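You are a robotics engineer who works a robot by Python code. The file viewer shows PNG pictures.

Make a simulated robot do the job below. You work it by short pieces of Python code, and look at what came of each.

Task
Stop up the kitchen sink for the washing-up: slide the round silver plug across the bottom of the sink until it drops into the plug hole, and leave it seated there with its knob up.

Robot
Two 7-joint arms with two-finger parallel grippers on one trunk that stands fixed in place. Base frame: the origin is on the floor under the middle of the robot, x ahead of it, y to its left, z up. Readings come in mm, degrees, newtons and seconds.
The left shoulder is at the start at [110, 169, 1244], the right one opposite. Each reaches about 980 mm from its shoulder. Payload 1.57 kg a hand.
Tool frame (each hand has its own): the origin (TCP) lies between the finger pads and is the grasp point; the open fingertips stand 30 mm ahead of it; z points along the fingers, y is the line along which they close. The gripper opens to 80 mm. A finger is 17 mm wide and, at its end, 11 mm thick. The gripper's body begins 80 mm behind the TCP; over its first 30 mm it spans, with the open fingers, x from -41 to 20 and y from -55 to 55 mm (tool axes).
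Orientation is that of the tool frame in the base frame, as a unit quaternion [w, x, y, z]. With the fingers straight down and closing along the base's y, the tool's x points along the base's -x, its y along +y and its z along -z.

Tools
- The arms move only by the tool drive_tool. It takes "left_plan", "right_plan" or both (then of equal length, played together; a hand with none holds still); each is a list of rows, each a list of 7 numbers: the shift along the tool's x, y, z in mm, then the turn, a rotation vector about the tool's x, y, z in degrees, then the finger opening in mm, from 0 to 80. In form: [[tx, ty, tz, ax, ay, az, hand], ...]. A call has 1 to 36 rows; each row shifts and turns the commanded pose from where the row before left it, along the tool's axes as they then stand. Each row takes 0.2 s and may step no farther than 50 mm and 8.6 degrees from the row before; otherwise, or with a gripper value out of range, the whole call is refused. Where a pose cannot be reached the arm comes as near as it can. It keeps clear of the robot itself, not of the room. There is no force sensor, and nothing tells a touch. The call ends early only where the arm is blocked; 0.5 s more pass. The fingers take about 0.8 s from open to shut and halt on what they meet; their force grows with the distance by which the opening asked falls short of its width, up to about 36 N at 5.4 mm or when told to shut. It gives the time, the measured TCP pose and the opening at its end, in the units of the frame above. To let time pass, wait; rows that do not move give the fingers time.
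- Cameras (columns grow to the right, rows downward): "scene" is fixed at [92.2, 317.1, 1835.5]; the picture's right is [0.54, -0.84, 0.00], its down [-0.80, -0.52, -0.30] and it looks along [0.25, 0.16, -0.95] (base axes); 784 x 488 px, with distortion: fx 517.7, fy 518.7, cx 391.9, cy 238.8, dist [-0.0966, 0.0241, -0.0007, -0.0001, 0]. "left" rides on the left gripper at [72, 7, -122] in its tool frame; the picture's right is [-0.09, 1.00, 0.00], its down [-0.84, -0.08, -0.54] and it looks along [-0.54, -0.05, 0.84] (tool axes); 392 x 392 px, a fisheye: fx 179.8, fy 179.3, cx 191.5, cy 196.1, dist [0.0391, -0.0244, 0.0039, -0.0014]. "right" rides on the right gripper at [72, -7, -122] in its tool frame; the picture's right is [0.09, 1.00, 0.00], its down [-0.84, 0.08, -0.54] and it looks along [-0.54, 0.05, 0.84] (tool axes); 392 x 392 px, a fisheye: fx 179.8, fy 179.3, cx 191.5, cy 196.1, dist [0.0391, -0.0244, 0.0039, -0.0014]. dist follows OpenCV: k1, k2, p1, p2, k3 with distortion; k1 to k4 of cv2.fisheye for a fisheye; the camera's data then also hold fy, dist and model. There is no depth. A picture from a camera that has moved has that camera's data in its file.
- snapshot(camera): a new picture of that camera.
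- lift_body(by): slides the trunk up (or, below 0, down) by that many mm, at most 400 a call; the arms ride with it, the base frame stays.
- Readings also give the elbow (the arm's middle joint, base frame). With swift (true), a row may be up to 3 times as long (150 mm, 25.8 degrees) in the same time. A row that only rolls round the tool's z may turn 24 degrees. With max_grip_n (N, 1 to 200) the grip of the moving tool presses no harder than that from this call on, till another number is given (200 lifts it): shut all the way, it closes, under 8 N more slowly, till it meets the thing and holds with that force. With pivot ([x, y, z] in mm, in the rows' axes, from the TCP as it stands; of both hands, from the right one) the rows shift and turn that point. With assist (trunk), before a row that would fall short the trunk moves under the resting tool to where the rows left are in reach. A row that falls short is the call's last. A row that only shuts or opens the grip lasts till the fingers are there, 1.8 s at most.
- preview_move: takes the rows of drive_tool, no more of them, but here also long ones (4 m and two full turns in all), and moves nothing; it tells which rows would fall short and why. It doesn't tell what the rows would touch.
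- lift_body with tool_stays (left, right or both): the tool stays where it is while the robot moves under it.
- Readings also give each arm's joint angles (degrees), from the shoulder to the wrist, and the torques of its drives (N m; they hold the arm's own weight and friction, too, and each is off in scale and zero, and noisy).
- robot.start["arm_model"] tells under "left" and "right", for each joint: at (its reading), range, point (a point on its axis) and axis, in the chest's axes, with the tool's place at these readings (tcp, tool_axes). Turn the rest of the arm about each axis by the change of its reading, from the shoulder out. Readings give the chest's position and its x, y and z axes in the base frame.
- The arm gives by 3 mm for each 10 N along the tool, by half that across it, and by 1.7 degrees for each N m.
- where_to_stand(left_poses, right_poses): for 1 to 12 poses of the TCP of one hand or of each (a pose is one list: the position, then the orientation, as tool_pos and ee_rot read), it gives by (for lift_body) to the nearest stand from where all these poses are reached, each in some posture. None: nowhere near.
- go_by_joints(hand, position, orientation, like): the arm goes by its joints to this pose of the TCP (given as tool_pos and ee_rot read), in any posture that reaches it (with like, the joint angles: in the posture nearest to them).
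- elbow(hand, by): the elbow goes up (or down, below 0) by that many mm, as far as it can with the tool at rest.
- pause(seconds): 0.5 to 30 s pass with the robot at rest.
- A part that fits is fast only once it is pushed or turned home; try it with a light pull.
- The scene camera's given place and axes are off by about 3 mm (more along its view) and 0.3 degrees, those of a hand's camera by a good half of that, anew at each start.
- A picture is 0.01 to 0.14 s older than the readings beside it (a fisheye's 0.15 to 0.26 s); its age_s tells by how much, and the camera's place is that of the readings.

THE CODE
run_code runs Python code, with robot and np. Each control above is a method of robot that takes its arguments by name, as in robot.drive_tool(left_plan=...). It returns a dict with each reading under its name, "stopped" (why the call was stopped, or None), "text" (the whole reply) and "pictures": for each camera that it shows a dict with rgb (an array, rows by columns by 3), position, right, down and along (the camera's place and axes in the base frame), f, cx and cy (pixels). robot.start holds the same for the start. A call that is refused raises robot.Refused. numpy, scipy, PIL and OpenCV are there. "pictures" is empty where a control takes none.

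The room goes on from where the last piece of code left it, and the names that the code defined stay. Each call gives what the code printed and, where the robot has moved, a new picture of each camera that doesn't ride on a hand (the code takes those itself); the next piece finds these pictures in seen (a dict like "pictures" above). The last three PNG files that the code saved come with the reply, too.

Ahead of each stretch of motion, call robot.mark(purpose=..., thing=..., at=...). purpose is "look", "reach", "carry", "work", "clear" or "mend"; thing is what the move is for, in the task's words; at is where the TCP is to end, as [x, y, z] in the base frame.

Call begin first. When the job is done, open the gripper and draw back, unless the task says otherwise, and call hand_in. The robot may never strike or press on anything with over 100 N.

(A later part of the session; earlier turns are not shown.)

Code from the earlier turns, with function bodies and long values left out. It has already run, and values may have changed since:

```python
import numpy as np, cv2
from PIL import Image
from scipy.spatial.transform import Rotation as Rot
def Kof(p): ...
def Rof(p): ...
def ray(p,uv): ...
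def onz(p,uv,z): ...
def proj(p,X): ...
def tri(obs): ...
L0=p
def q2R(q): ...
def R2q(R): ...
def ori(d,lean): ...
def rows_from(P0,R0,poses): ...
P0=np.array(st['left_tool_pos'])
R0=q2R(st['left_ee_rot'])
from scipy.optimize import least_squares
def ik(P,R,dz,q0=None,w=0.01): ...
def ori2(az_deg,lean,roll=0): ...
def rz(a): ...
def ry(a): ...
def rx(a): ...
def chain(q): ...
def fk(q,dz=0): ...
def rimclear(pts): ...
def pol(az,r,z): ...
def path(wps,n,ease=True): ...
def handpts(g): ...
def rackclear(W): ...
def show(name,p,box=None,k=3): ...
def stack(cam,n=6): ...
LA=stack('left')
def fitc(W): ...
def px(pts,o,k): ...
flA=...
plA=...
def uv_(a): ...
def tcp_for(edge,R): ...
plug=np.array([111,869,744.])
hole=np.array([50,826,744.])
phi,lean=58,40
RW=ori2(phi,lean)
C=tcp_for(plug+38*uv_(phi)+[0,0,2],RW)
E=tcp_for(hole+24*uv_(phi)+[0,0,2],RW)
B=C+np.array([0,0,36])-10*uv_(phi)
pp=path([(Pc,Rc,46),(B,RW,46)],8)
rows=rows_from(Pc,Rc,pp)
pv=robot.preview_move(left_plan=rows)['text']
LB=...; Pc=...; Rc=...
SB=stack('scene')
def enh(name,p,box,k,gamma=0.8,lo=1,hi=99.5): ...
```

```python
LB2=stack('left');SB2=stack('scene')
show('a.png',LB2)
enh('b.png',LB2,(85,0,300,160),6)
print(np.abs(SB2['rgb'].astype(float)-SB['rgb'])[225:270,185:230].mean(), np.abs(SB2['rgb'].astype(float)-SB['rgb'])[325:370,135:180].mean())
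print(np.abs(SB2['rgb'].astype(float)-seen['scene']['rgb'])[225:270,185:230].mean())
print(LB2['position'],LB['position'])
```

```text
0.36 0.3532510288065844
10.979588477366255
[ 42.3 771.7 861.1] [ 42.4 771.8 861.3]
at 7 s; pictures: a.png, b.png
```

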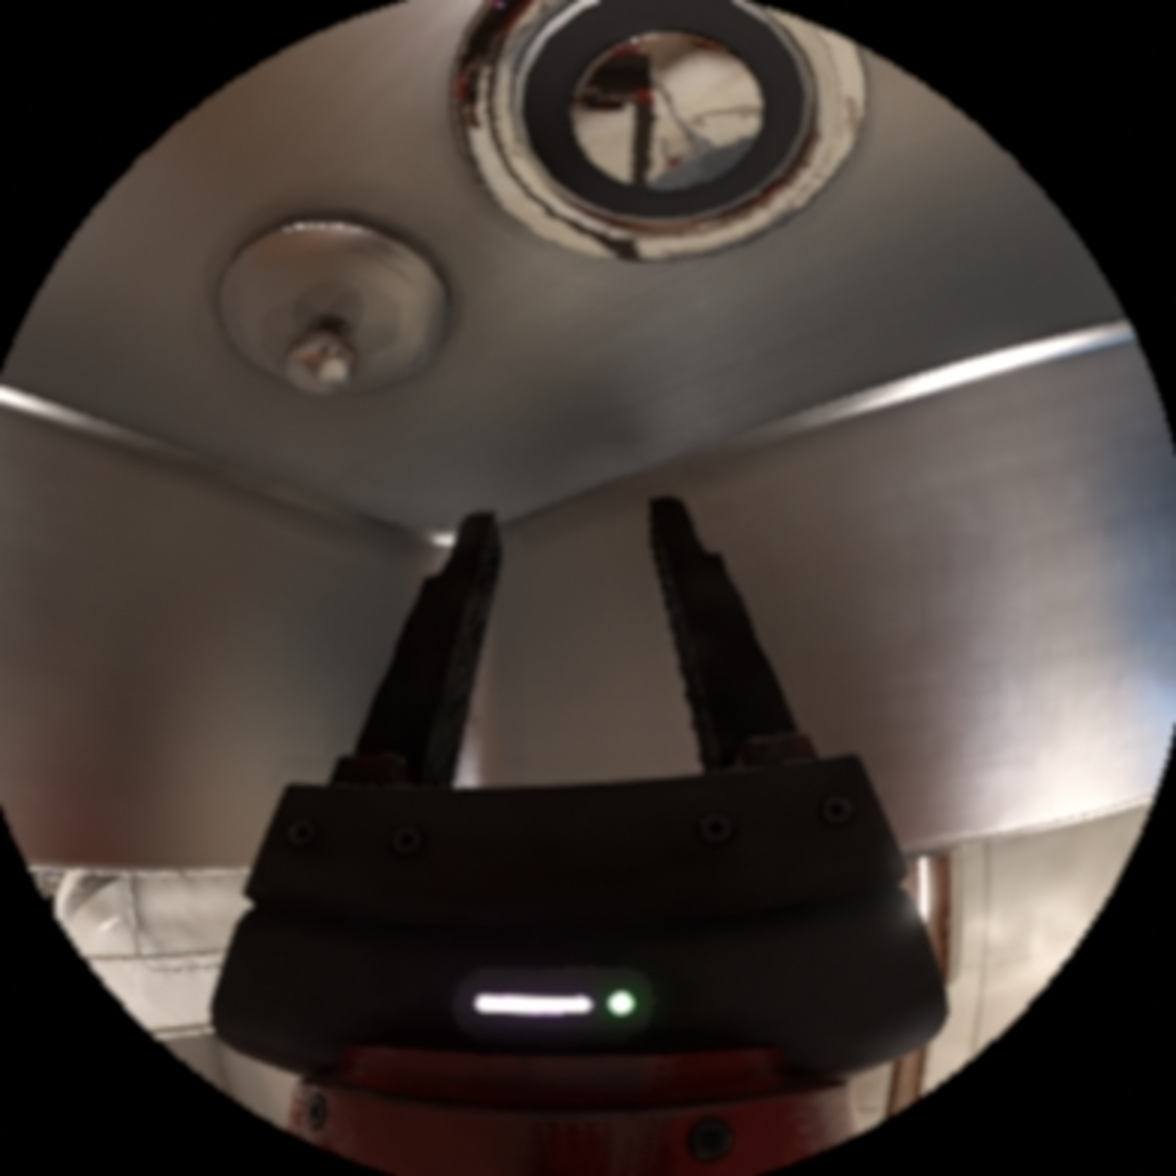

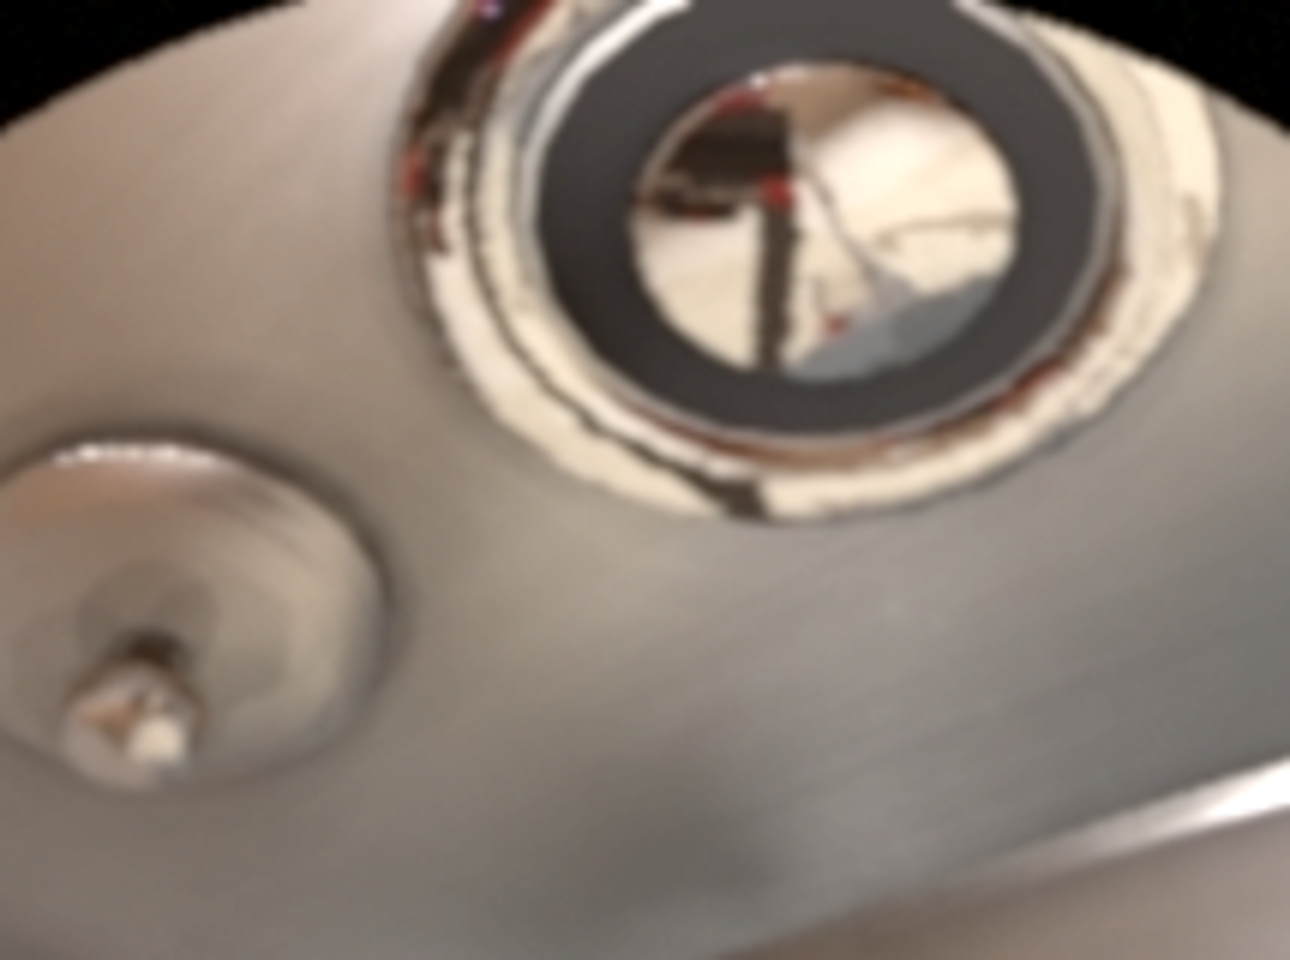

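```python
enh('a.png',LB2,(62,62,162,142),12,lo=0.2,hi=99.8)
enh('b.png',SB2,(188,224,234,270),20,lo=0.2,hi=99.8)
flB=px([(392,190),(400,100),(440,20),(400,280),(450,380),(540,460),(660,512),(790,527),(940,500),(1070,430),(1170,330),(1220,220),(1215,110)],(85,0),6)
blkB=px([(540,215),(560,120),(620,45),(690,2),(960,5),(1040,60),(1090,150),(1085,260),(1020,355),(920,415),(810,435),(690,410),(580,330)],(85,0),6)
cenB=px([(632,220),(660,140),(730,82),(820,60),(920,80),(995,145),(1020,220),(990,305),(910,365),(820,380),(730,358),(660,300)],(85,0),6)
blkA=px([(412,345),(440,250),(510,190),(600,165),(700,195),(770,275),(785,345),(750,430),(680,490),(590,510),(490,480),(430,410)],(225,5),10)
cenA=px([(478,345),(510,270),(600,228),(700,260),(737,340),(700,420),(600,462),(520,430)],(225,5),10)
np.set_printoptions(precision=2,suppress=True)
for z in (725,730,735,740,745,750):
    print(z,*[fitc(np.array([onz(p,uv,z) for uv in e])) for p,e in ((LA,flA),(LB2,flB),(LA,blkA),(LB2,blkB),(LA,cenA),(LB2,cenB))])
```

```text
725 [ 42.62 835.3   48.23   0.86] [ 50.77 834.46  51.51   0.7 ] [ 42.99 835.25  32.13   0.32] [ 50.06 834.74  34.22   0.2 ] [ 42.1  836.04  22.17   0.4 ] [ 50.19 836.04  23.8    0.27]
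730 [ 44.43 832.78  47.37   0.85] [ 50.46 832.16  49.62   0.67] [ 44.8  832.72  31.56   0.32] [ 49.77 832.43  32.96   0.19] [ 43.92 833.5   21.77   0.39] [ 49.9  833.68  22.92   0.26]
735 [ 46.24 830.26  46.51   0.83] [ 50.14 829.85  47.73   0.65] [ 46.61 830.2   30.98   0.31] [ 49.49 830.11  31.7    0.18] [ 45.75 830.96  21.37   0.38] [ 49.61 831.32  22.05   0.25]
740 [ 48.06 827.73  45.65   0.82] [ 49.83 827.55  45.83   0.62] [ 48.41 827.68  30.41   0.31] [ 49.2  827.79  30.45   0.17] [ 47.57 828.43  20.98   0.38] [ 49.32 828.95  21.17   0.24]
745 [ 49.87 825.21  44.79   0.8 ] [ 49.52 825.24  43.94   0.6 ] [ 50.22 825.16  29.84   0.3 ] [ 48.92 825.48  29.19   0.17] [ 49.39 825.89  20.58   0.37] [ 49.03 826.59  20.3    0.23]
750 [ 51.68 822.69  43.93   0.79] [ 49.21 822.93  42.05   0.57] [ 52.02 822.63  29.26   0.29] [ 48.63 823.16  27.93   0.16] [ 51.21 823.35  20.19   0.36] [ 48.74 824.23  19.42   0.22]
at 7 s; pictures: a.png, b.png
```

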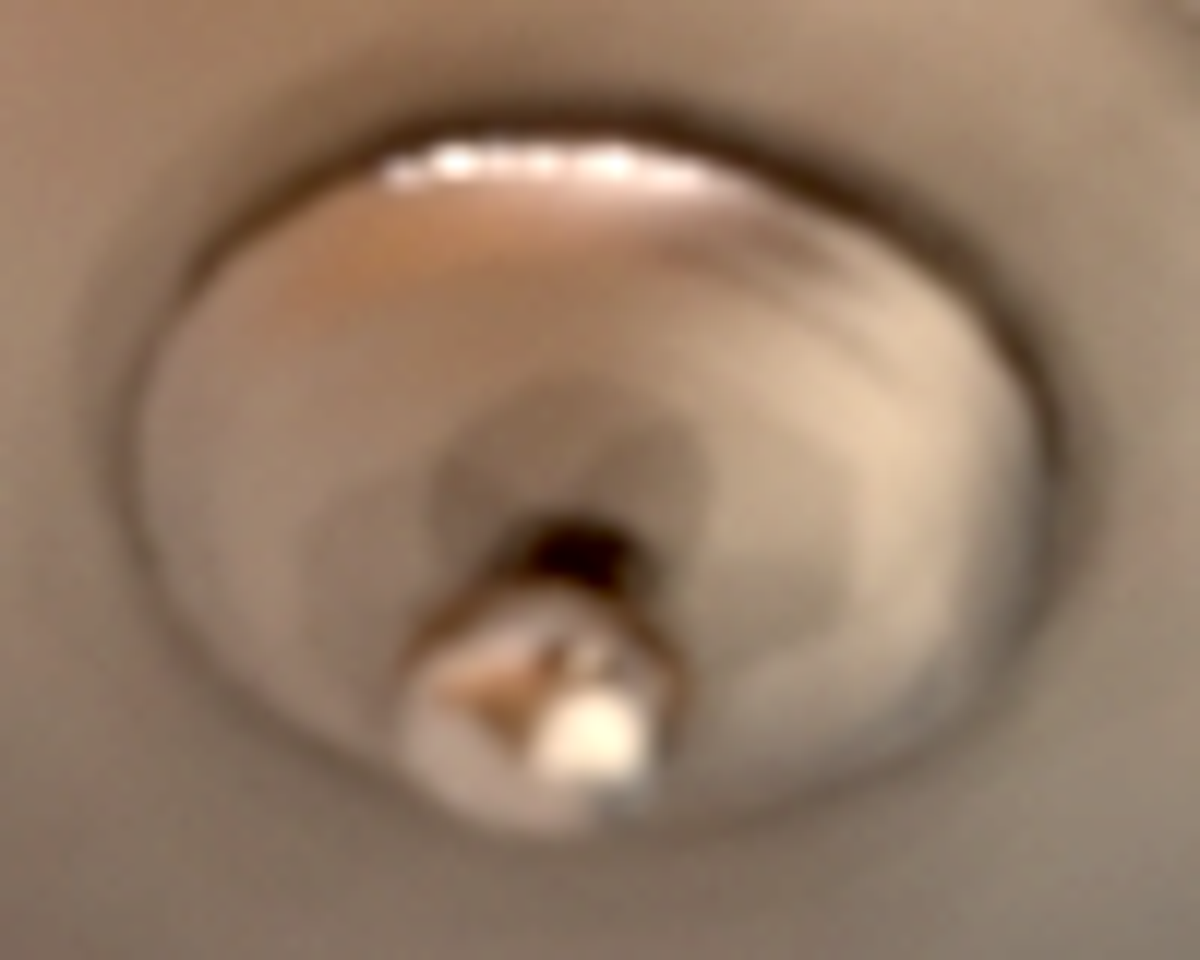

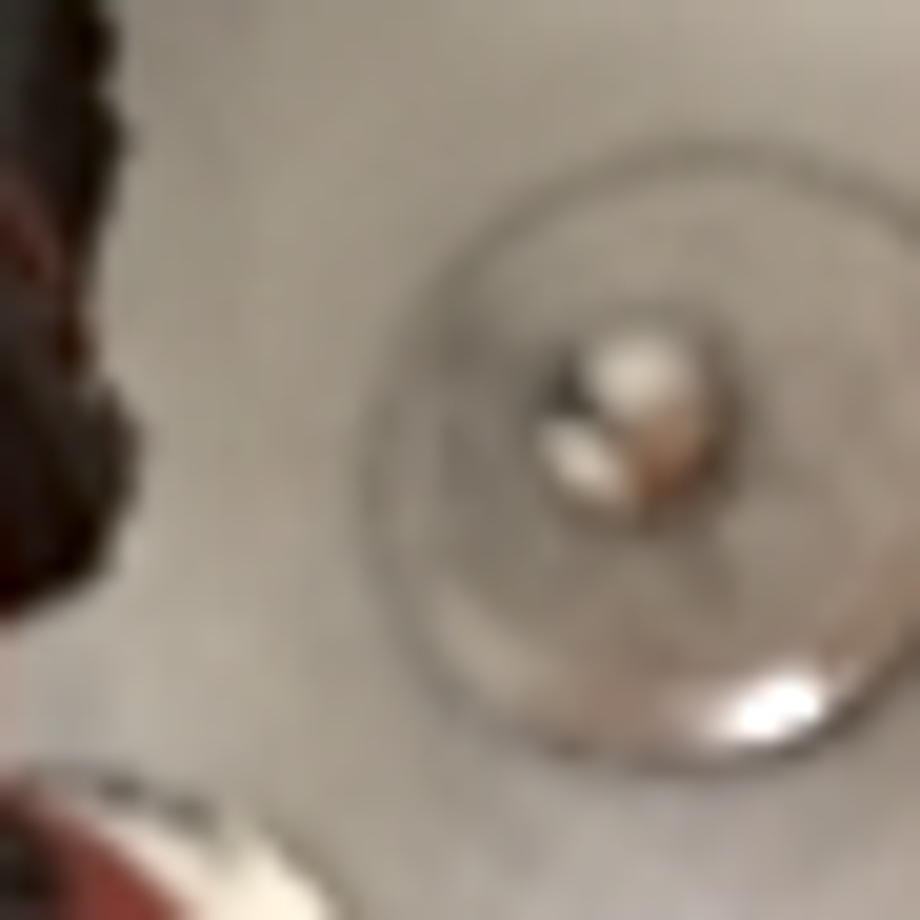

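```python
def topview(p,z,x0,x1,y0,y1,k=5):
    xs=np.arange(x0,x1,1/k);ys=np.arange(y1,y0,-1/k);X,Y=np.meshgrid(xs,ys)
    uv=proj(p,np.c_[X.ravel(),Y.ravel(),np.full(X.size,z)]).astype(np.float32)
    o=cv2.remap(p['rgb'],uv[:,0].reshape(X.shape),uv[:,1].reshape(X.shape),cv2.INTER_CUBIC)
    return np.clip(o.astype(float)*1.3,0,255).astype(np.uint8)
def circ(o,c,r,x0,y1,k,col=(0,255,0)):
    cv2.circle(o,(int(round((c[0]-x0)*k*16)),int(round((y1-c[1])*k*16))),int(r*k*16),col,1,cv2.LINE_AA,4)
o=topview(LB2,741,-10,230,760,890,6)
for r in (45.5,30.2): circ(o,(49.8,827.1),r,-10,890,6)
Image.fromarray(o).save('a.png')
plB=px([(130,460),(175,320),(270,215),(400,145),(560,128),(720,160),(870,225),(990,330),(1055,460),(1045,590),(980,710),(860,790),(720,830),(350,780),(230,700),(155,580)],(62,62),12)
show('b.png',SB2,(200,224,246,270),20)
for z in (741,744,747,750,753): print(z,fitc(np.array([onz(LB2,uv,z) for uv in plB])),onz(SB2,(222.6,246.4),z)[:2]+[-6.1,2.6])
kb=px([(540,705)],(62,62),12)[0];print([onz(LB2,kb,z) for z in (750,755,760,765)])
kb=px([(578,545)],(62,62),12)[0];print([onz(LB2,kb,z) for z in (745,750,755)])
```

```text
741 [156.08 819.33  36.28   0.73] [156.71 813.22]
744 [153.24 818.14  35.38   0.71] [156.51 811.87]
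747 [150.4  816.95  34.47   0.69] [156.32 810.52]
750 [147.56 815.76  33.56   0.67] [156.13 809.16]
753 [144.71 814.57  32.66   0.66] [155.93 807.81]
[array([164.65, 823.16, 750.  ]), array([159.14, 820.85, 755.  ]), array([153.64, 818.53, 760.  ]), array([148.13, 816.21, 765.  ])]
[array([153.12, 818.07, 745.  ]), array([148.35, 816.08, 750.  ]), array([143.57, 814.08, 755.  ])]
at 7 s; pictures: a.png, b.png
```

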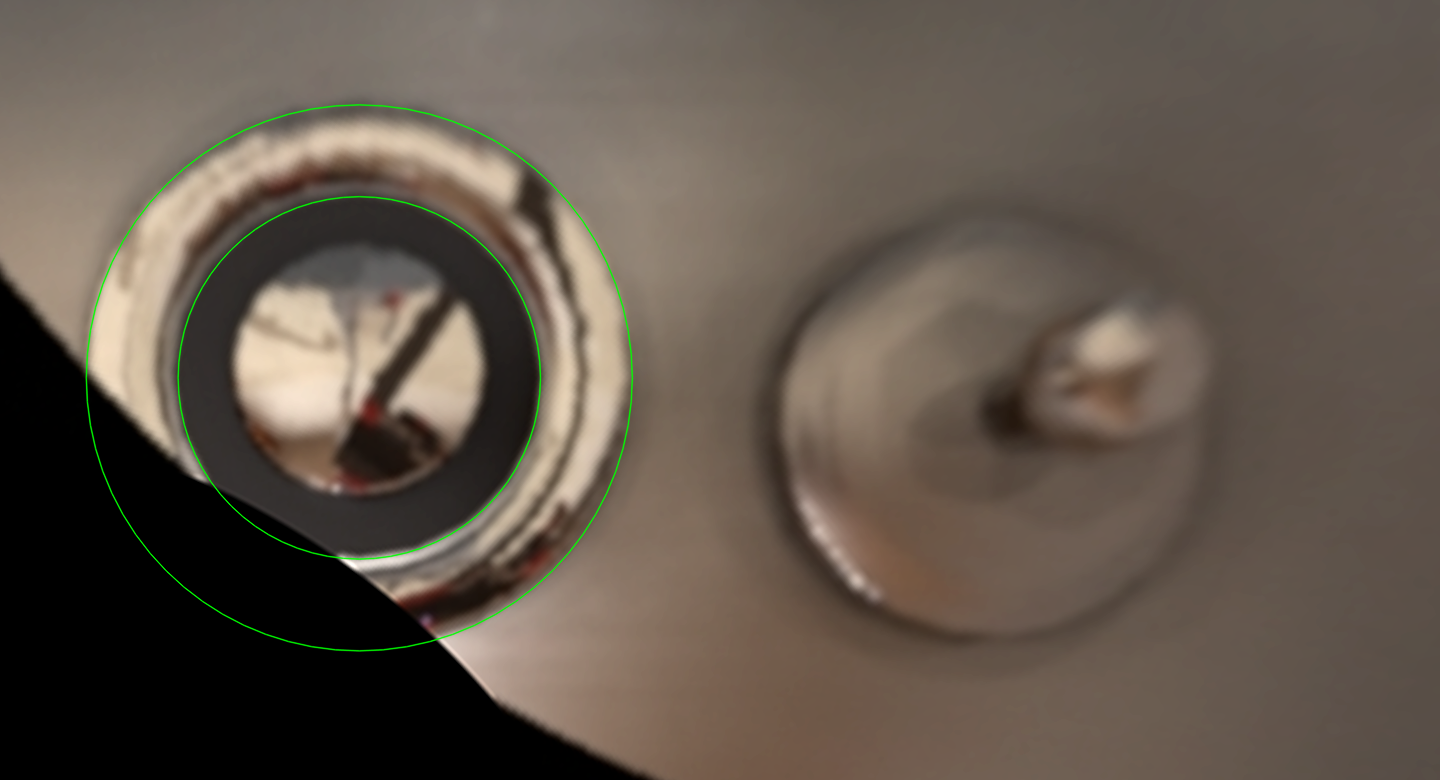

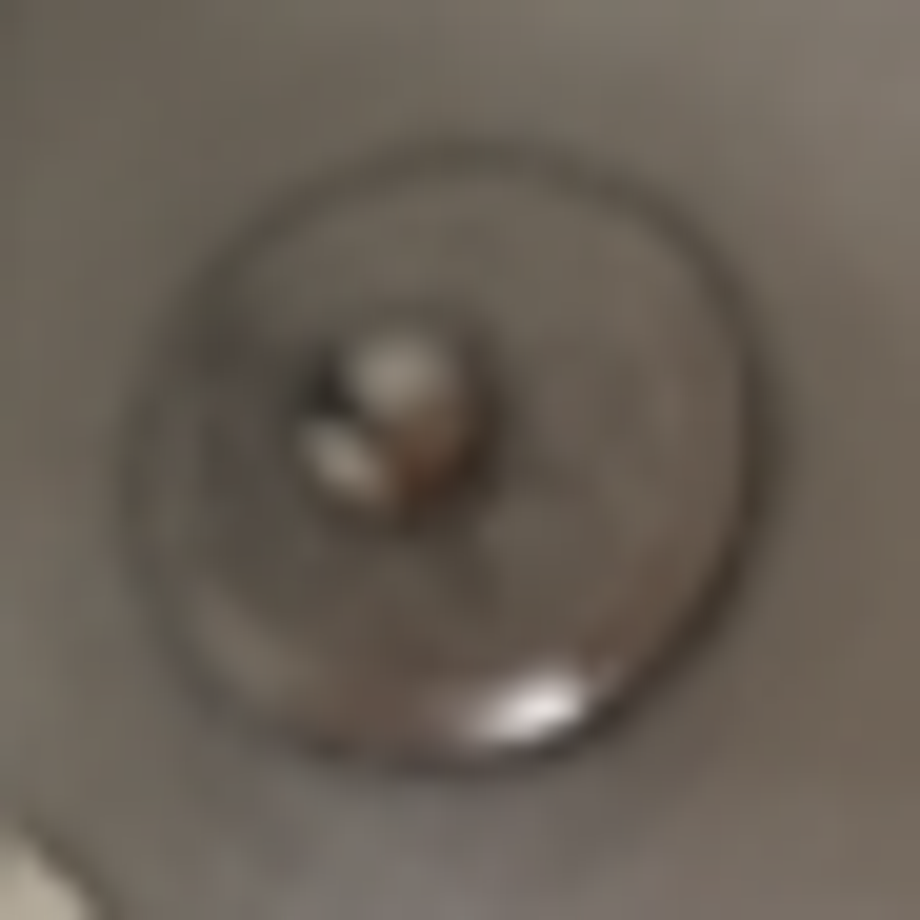

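```python
hole=np.array([49.8,827.1,741.]);ball=np.array([154,818,760.])
dpush=(hole-ball)*[1,1,0];dpush/=np.linalg.norm(dpush)
phi=np.degrees(np.arctan2(dpush[1],dpush[0]))-90;print(phi)
RP=ori2(phi,20)
Cn=ball+[0,0,2]-RP.apply([1.5,0,24])
En=Cn+dpush*(104+13)-[0,0,2]
mid=np.array([146,838,801.])
from scipy.spatial.transform import Slerp
Rm_=Slerp([0,1],Rot.concatenate([Rc,RP]))(0.7)
pp=path([(Pc,Rc,46),(mid,Rm_,46),(Cn,RP,46)],8)
for P,R,g in pp:
    W=R.apply(handpts(g))+P
    print(P,np.linalg.norm(W-ball,axis=1).min().round(1),W[:,2].min().round(1))
rows=rows_from(Pc,Rc,pp)
print(np.round([[np.linalg.norm(r[:3]),np.linalg.norm(r[3:6])] for r in rows],1).max(0))
ext=pp+[(Cn+(En-Cn)*k/6,RP,46) for k in range(1,7)]
pv=robot.preview_move(left_plan=rows_from(Pc,Rc,ext))['text'];print(pv)
for P in (Cn,En):
    q,e=ik(P,RP,0,np.array([90,18,0,12,0,-30,0.]),w=0.01);print(q,e,rimclear(fk(q)[0]),fk(q)[0][11:14])
if 'every row' in pv:
    robot.mark(purpose='reach',thing='round silver plug',at=[float(x) for x in Cn])
    rC=robot.drive_tool(left_plan=rows);print(rC['text'])
    Pc,Rc=Cn,RP
    LC=stack('left');show('a.png',LC)
```

```text
85.00890503999713
[121.77 878.57 810.46] 56.1 781.3
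[127.12 871.77 810.33] 51.6 780.4
[133.55 862.77 809.42] 46.5 778.8
[139.49 852.82 807.09] 39.5 775.9
[144.7  841.48 802.69] 30.1 771.2
[149.01 828.41 795.7 ] 21.8 764.2
[151.99 817.04 788.74] 21.4 757.4
[153.41 811.23 785.07] 24.3 753.8
[15.4  5.2]
every row is in reach
[ 87.9   19.36  -1.34  15.68  -0.97 -33.58  -1.19] 0.00012768251606236537 951.9017550096581 [[ 139.73  634.35 1024.16]
 [ 143.64  691.75 1021.3 ]
 [ 147.01  737.97  987.1 ]]
[ 96.66  20.78   1.38  13.29   6.21 -31.99 -12.14] 0.0006896767604154065 966.8498183057535 [[  38.91  646.09 1027.24]
 [  32.96  703.02 1020.81]
 [  30.46  748.15  985.1 ]]
time_s: 9.6
left_tool_pos: [153.0, 811.0, 789.2]
left_ee_rot: [0.128, -0.664, 0.727, 0.117]
left_opening: 45.8
left_joint angles: [45.7, 22.6, 28.5, 6.9, 22.9, -28.2, -10.5]
left_joint torques: [0.78, 12.56, 3.67, 4.68, 0.17, 0.12, -0.04]
left_elbow: [161.4, 526.7, 1018.7]
right_tool_pos: [651.2, 84.5, 1008.4]
right_ee_rot: [-0.001, 0.001, 1.0, -0.001]
right_opening: 80.1
right_joint angles: [-39.3, 37.6, 9.0, 1.1, -7.7, -38.7, 19.2]
right_joint torques: [-0.2, 15.27, -2.14, 5.51, 0.18, 0.03, 0.03]
right_elbow: [467.3, 17.2, 1234.8]
left joints allow a turn about the tool's z of: [170.0, -190.0]
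trunk travel left (down, up): [-558.0, 332.0]
chest position: [3.5, 2.7, 1158.8]
chest axes: [[1.0, 0.0, -0.0022], [0.0, 1.0, -0.0021], [0.0022, 0.0021, 1.0]]
at 10 s; pictures: scene, a.png
```

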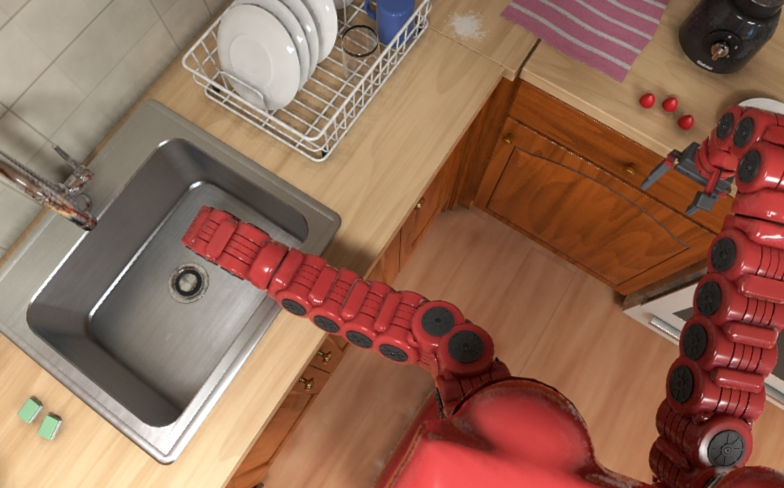

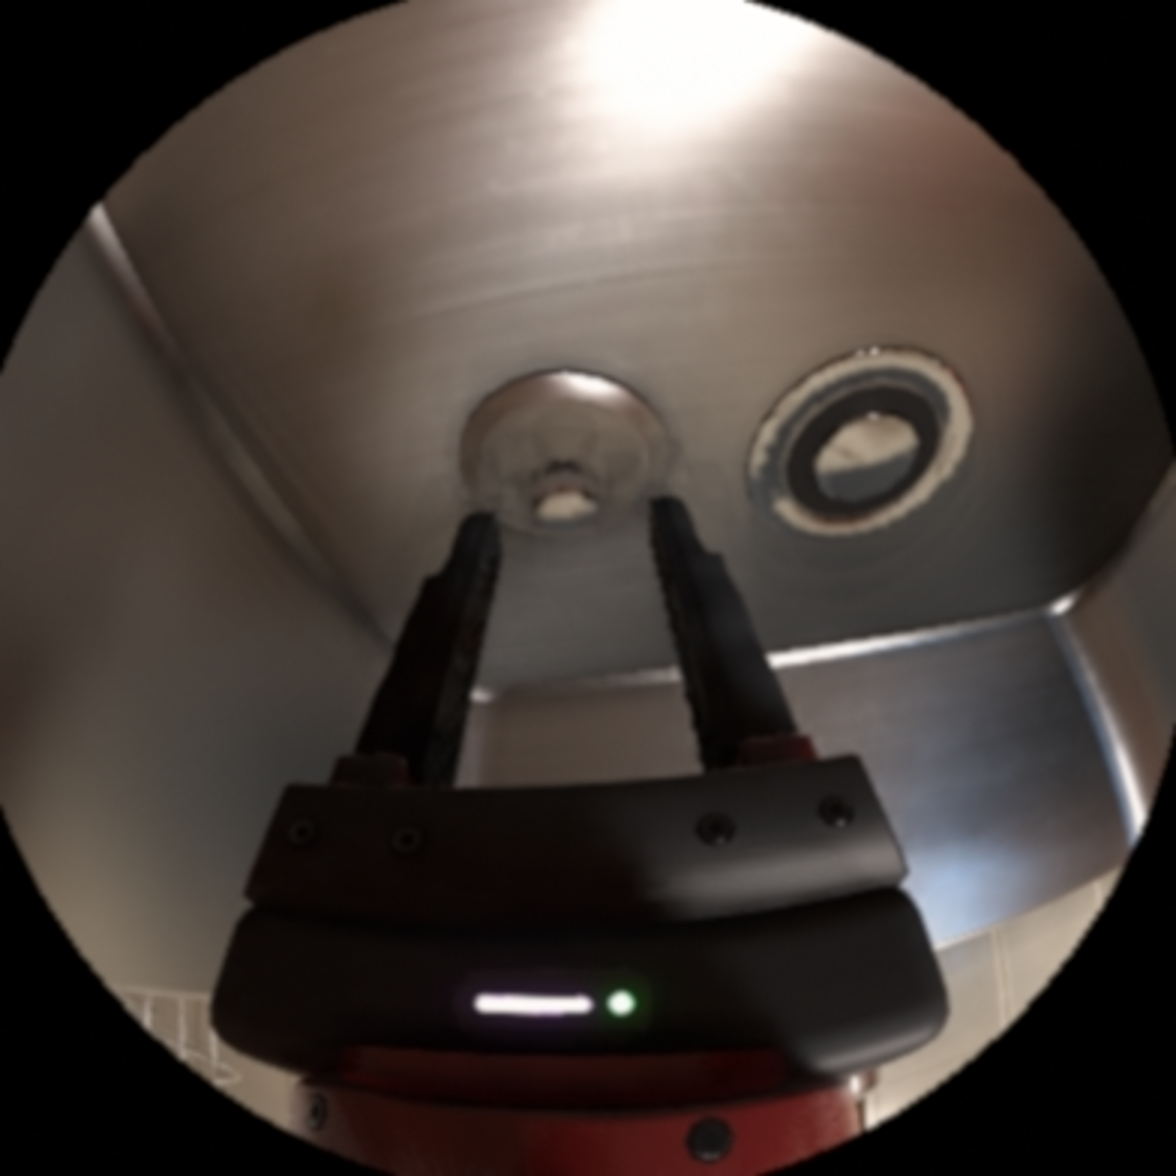

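```python
LC=stack('left')
def toolpose(p):
    # tool pose from camera pose, via the start's pair
    Rct=Rof(L0).T@R0.as_matrix(); t=Rof(L0).T@(P0-L0['position'])
    return p['position']+Rof(p)@t, Rot.from_matrix(Rof(p)@Rct)
print(toolpose(LC)[0],toolpose(LB2)[0],toolpose(LA)[0])
enh('a.png',LC,(145,112,235,192),13,lo=0.2,hi=99.8)
enh('b.png',LC,(240,108,335,188),13,lo=0.2,hi=99.8)
```

```text
[151.91 812.61 787.89] [117.3  882.09 814.9 ] [203.41 808.73 947.84]
at 10 s; pictures: a.png, b.png
```

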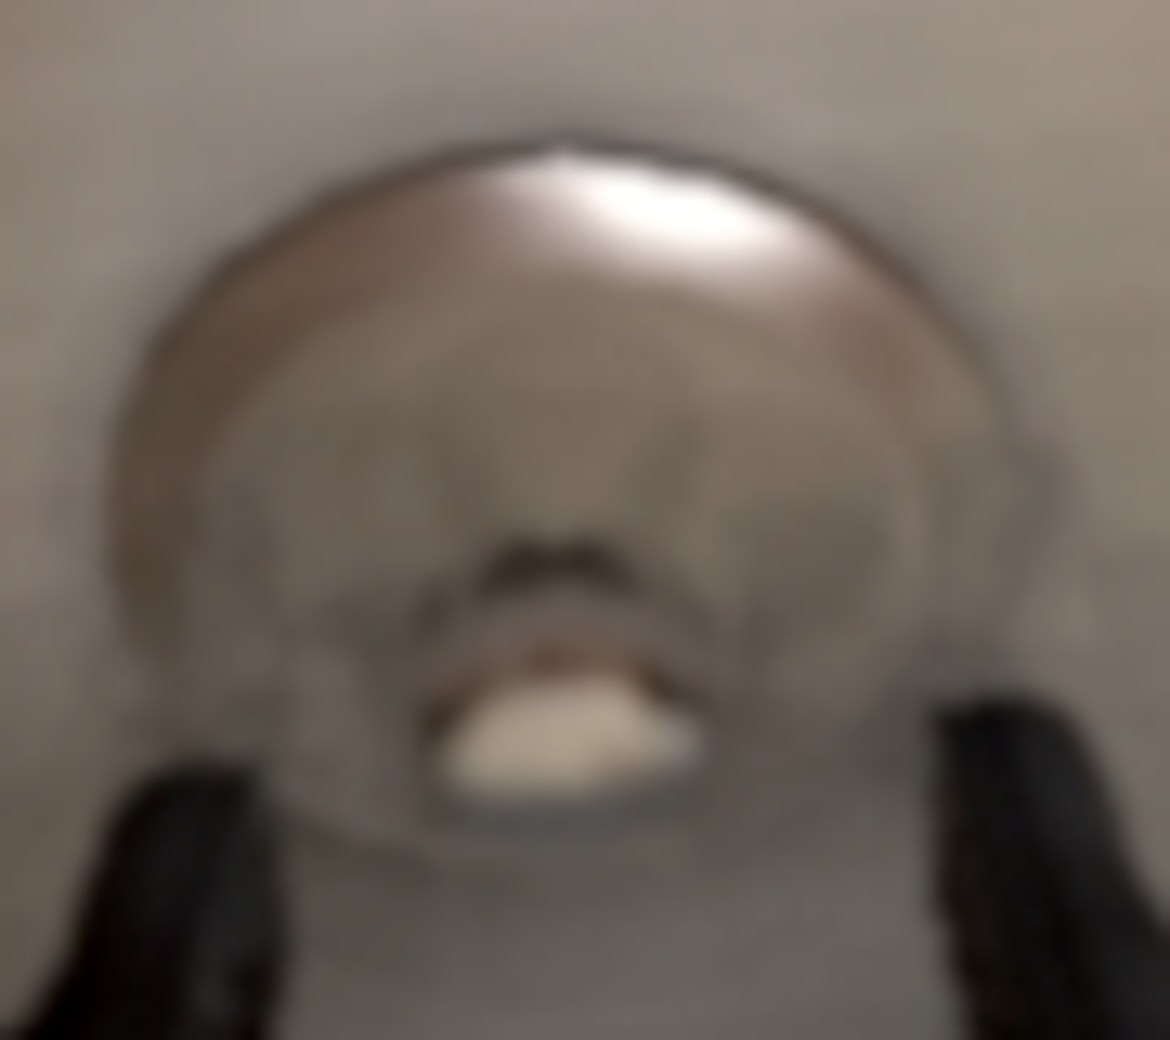

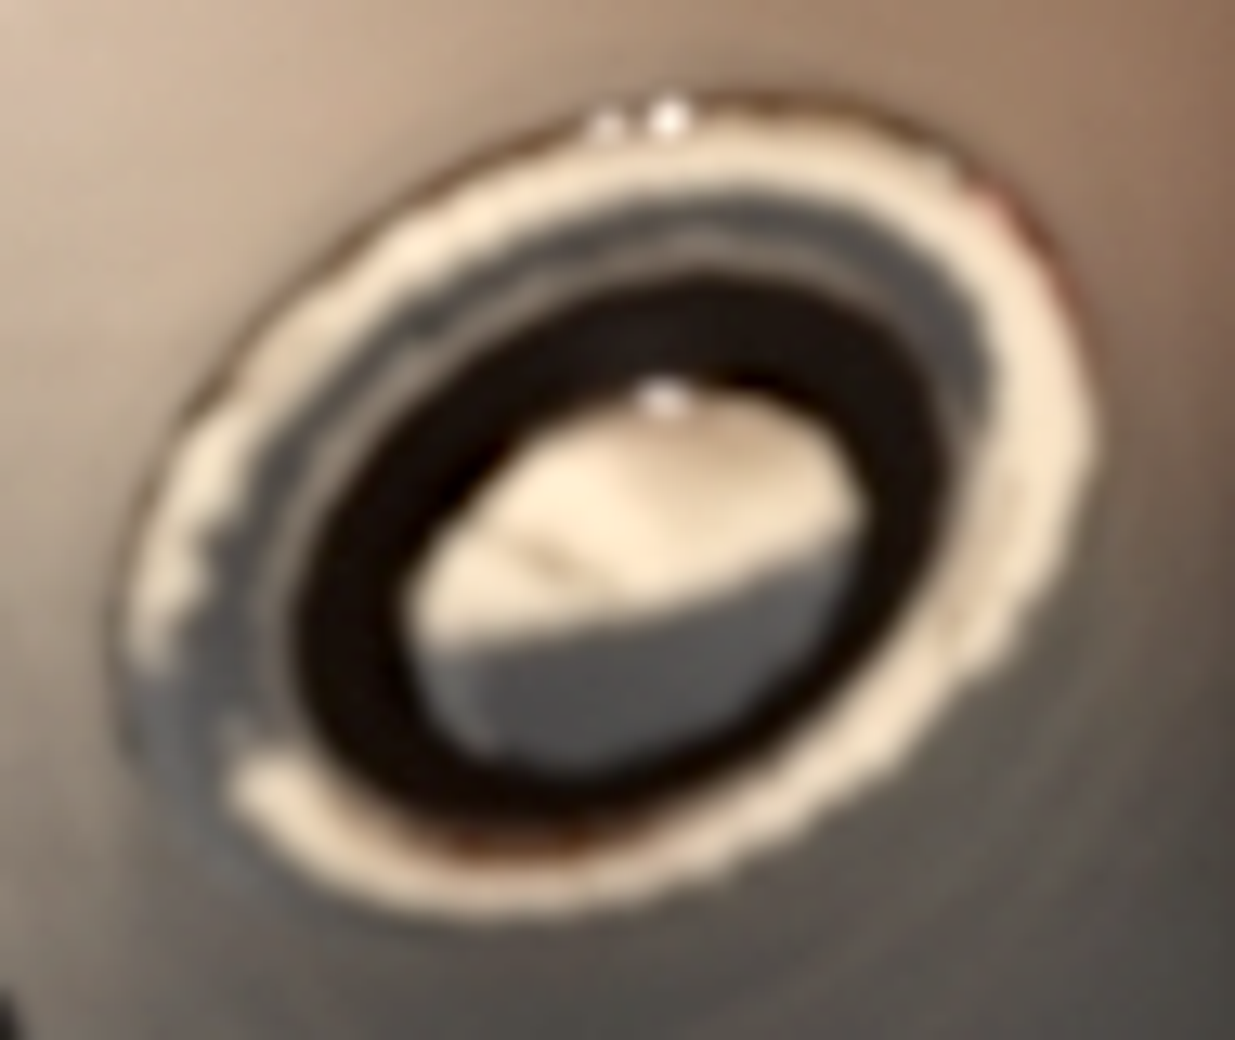

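```python
plC=px([(107,520),(135,380),(225,265),(380,175),(560,142),(720,165),(870,255),(985,380),(1025,500),(1000,610),(760,825),(560,872),(400,855),(285,810),(135,660)],(145,112),13)
flC=px([(112,650),(140,500),(220,370),(350,240),(520,140),(700,95),(860,100),(1000,185),(1080,310),(1100,430),(1060,570),(960,720),(800,845),(640,912),(480,930),(300,880),(160,790)],(240,108),13)
blkC=px([(290,650),(320,530),(420,405),(560,305),(700,268),(830,290),(920,370),(950,470),(925,590),(840,710),(700,805),(560,840),(420,825),(325,750)],(240,108),13)
cenC=px([(408,610),(450,520),(540,440),(660,393),(770,395),(840,445),(865,520),(840,620),(760,705),(650,765),(550,778),(455,730)],(240,108),13)
def joint(obs,x0):
    def f(v):
        return np.concatenate([[np.linalg.norm(onz(p,uv,v[2])[:2]-v[:2])-v[3] for uv in e] for p,e in obs])
    r=least_squares(f,x0);return r.x,np.std(r.fun).round(2)
print('flange',joint([(LB2,flB),(LC,flC)],[50,827,741,45]),joint([(LB2,flB),(LC,flC),(LA,flA)],[50,827,741,45]))
print('black',joint([(LB2,blkB),(LC,blkC)],[50,827,741,30]))
print('centre',joint([(LB2,cenB),(LC,cenC)],[50,827,741,21]))
print('plug',joint([(LB2,plB),(LC,plC)],[154,818,744,35]))
print('knob',tri([(LB2,px([(540,705)],(62,62),12)[0]),(LC,px([(565,715)],(145,112),13)[0])]))
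print('stem',tri([(LB2,px([(578,560)],(62,62),12)[0]),(LC,px([(555,580)],(145,112),13)[0])]))
Pt,Rt=toolpose(LC)
for y in (-22.9,22.9):
    print((proj(LC,[Pt+Rt.apply([x,y,z]) for x,z in ((8.5,30),(0,30),(-8.5,30),(8.5,20))])+.5-[145,112])*13)
```

```text
flange (array([ 49.94, 827.47, 739.45,  45.32]), np.float64(1.01)) (array([ 49.4 , 827.79, 739.33,  45.45]), np.float64(1.19))
black (array([ 49.5 , 828.46, 739.33,  30.57]), np.float64(0.38))
centre (array([ 49.36, 828.82, 740.49,  21.06]), np.float64(0.3))
plug (array([157.  , 818.01, 738.6 ,  36.06]), np.float64(2.08))
knob (array([156.9 , 818.93, 755.24]), [array([-0.6, -2.1]), array([-0.4,  1.9])])
stem (array([157.53, 819.17, 739.84]), [array([-0.6, -2. ]), array([-0.4,  1.9])])
[[293.43 734.72]
 [311.85 841.26]
 [329.78 943.14]
 [275.67 795.24]]
[[943.   678.79]
 [946.33 787.87]
 [949.1  892.16]
 [962.   736.74]]
at 10 s; pictures: none, as the robot has not moved
```

```python
for z in (738,740,742,744,746,748):
    print(z,fitc(np.array([onz(LB2,uv,z) for uv in plB])),fitc(np.array([onz(LC,uv,z) for uv in plC])),fitc(np.array([onz(LA,uv,z) for uv in plA]))[2].round(2),fitc(np.array([onz(LC,uv,z) for uv in blkC])))
for z in (752,755,758,761): print(z,onz(LC,px([(565,715)],(145,112),13)[0],z),onz(LB2,px([(540,705)],(62,62),12)[0],z))
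o=topview(LC,740,-10,230,760,890,6)
for r in (45.4,30.5): circ(o,(49.5,828.2),r,-10,890,6)
Image.fromarray(o).save('a.png')
```

```text
738 [158.93 820.52  37.19   0.75] [156.18 815.98  35.24   0.53] 35.27 [ 48.88 829.98  30.83   0.3 ]
740 [157.03 819.73  36.58   0.73] [155.9  814.36  34.73   0.52] 35.01 [ 50.14 828.16  30.39   0.3 ]
742 [155.14 818.94  35.98   0.72] [155.61 812.74  34.22   0.51] 34.74 [ 51.4  826.35  29.94   0.3 ]
744 [153.24 818.14  35.38   0.71] [155.33 811.13  33.71   0.5 ] 34.48 [ 52.67 824.53  29.5    0.29]
746 [151.35 817.35  34.77   0.7 ] [155.04 809.51  33.2    0.5 ] 34.21 [ 53.93 822.71  29.05   0.29]
748 [149.45 816.56  34.17   0.69] [154.76 807.9   32.7    0.49] 33.95 [ 55.19 820.89  28.61   0.28]
752 [156.62 819.55 752.  ] [162.45 822.23 752.  ]
755 [156.13 816.77 755.  ] [159.14 820.85 755.  ]
758 [155.64 813.99 758.  ] [155.84 819.46 758.  ]
761 [155.16 811.21 761.  ] [152.54 818.07 761.  ]
at 10 s; pictures: a.png
```

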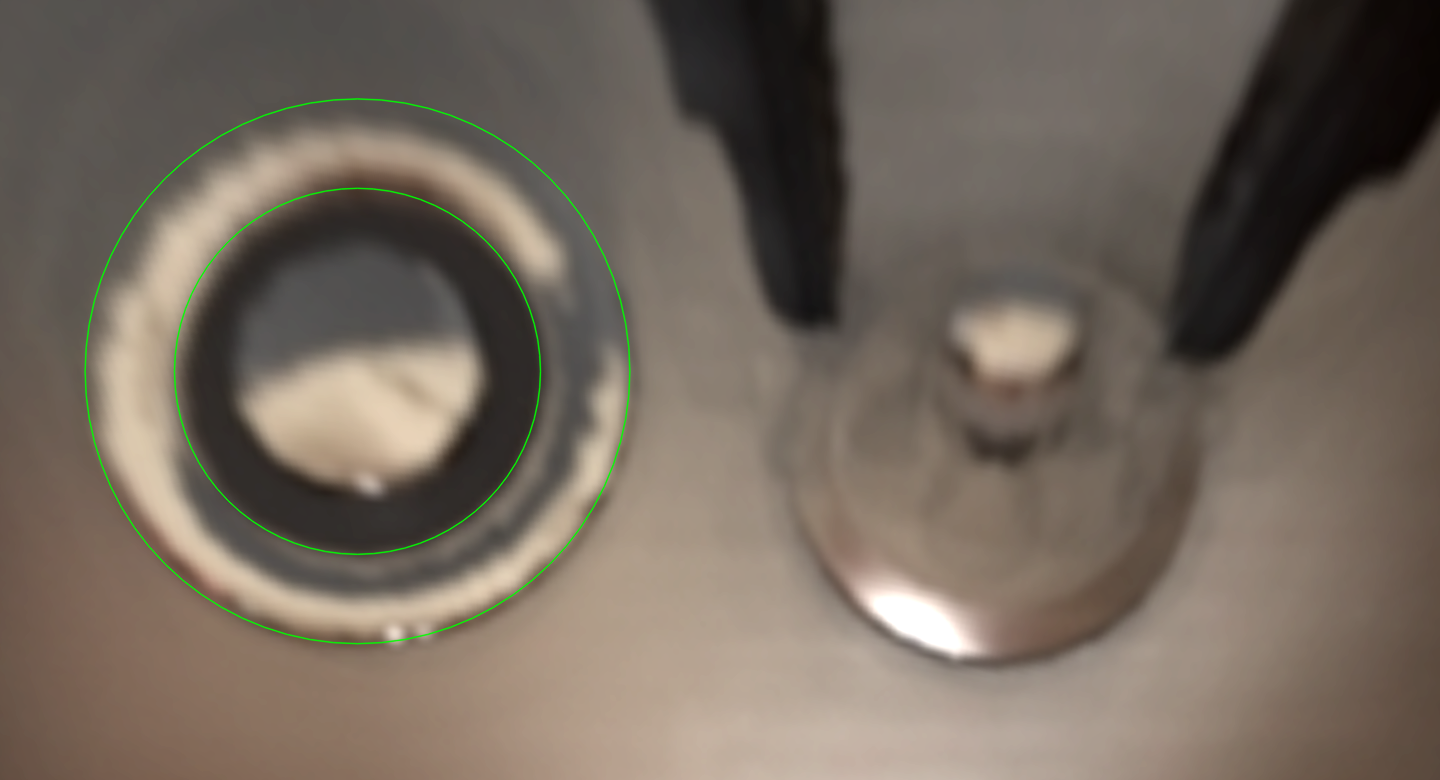

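```python
hole=np.array([49.5,828.2,739.5]);ball=np.array([155.7,813.5,759.])
dpush=(hole-ball)*[1,1,0];dist=np.linalg.norm(dpush);dpush/=dist
phi=np.degrees(np.arctan2(dpush[1],dpush[0]))-90
RQ=ori2(phi,20)
Pm,Rm=toolpose(LC);bias=Pm-Pc
print(phi,dist,bias,np.degrees((Rc.inv()*Rm).as_rotvec()))
K=ball-10*dpush-RQ.apply([1,-22.9,23])   # TCP at first touch
print(K,Pm)
ss=[-4,2,10,21,33,45,57,68,77,83,85]
Rh=Slerp([0,1],Rot.concatenate([Rc,RQ]))(0.5)
first=(Pm+K-4*dpush)/2-1.5*dpush
pp=[(first-bias,Rh,46)]+[(K+s_*dpush-bias,RQ,46) for s_ in ss]
rows=rows_from(Pc,Rc,pp)
pv=robot.preview_move(left_plan=rows)['text'];print(pv)
if 'every row' in pv:
    robot.mark(purpose='work',thing='round silver plug',at=[float(x) for x in K+(dist)*dpush])
    rD=robot.drive_tool(left_plan=rows);print(rD['text'])
    Pc,Rc=pp[-1][0],RQ
    LD=stack('left');LD=stack('left');show('a.png',LD);print(toolpose(LD)[0],K+85*dpush)
```

```text
82.11930389590418 107.21254590765018 [-1.49  1.38  2.82] [0.15 0.08 0.03]
[141.97 808.41 780.95] [151.91 812.61 787.89]
every row is in reach
time_s: 12.5
left_tool_pos: [58.1, 817.2, 781.8]
left_ee_rot: [0.129, -0.646, 0.744, 0.113]
left_opening: 46.2
left_joint angles: [59.2, 24.0, 25.9, 5.5, 22.6, -27.4, -24.7]
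left_joint torques: [0.94, 13.04, 3.03, 4.13, 0.2, 0.33, -0.01]
left_elbow: [95.4, 541.0, 1022.3]
right_tool_pos: [651.2, 84.4, 1008.4]
right_ee_rot: [-0.001, 0.001, 1.0, -0.001]
right_opening: 80.1
right_joint angles: [-39.2, 37.6, 9.0, 1.1, -7.6, -38.6, 19.3]
right_joint torques: [-0.48, 15.46, -1.98, 5.73, 0.16, -0.03, -0.03]
right_elbow: [467.3, 17.2, 1234.8]
left joints allow a turn about the tool's z of: [150.0, -200.0]
trunk travel left (down, up): [-558.0, 332.0]
chest position: [3.3, 2.7, 1158.8]
chest axes: [[1.0, 0.0, -0.0021], [0.0, 1.0, -0.0021], [0.0021, 0.0021, 1.0]]
[ 57.93 818.76 782.01] [ 57.77 820.06 780.95]
at 13 s; pictures: scene, a.png
```

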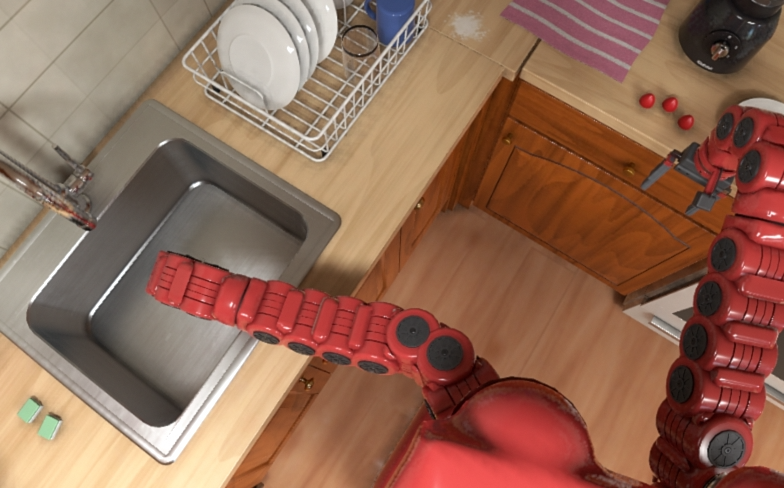

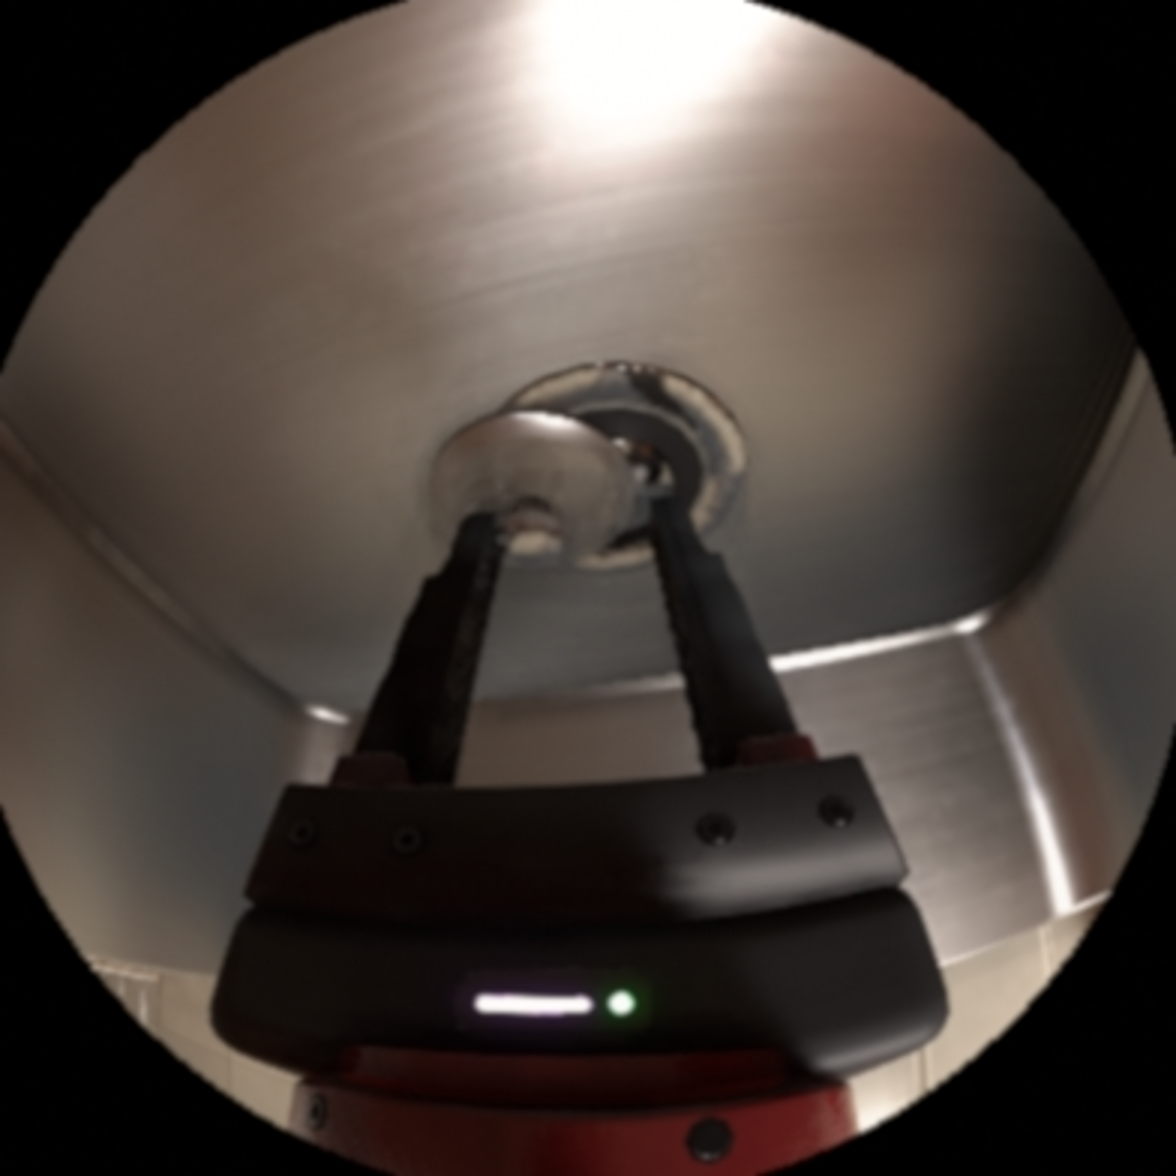

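```python
enh('a.png',LD,(135,112,257,198),11,lo=0.2,hi=99.8)
o=topview(LD,740,-10,130,770,890,9)
for r in (45.4,30.5): circ(o,(49.5,828.2),r,-10,890,9)
circ(o,(ball+85*dpush)[:2],34.7,-10,890,9,(255,0,0))
Image.fromarray(o).save('b.png')
```

```text
at 13 s; pictures: a.png, b.png
```

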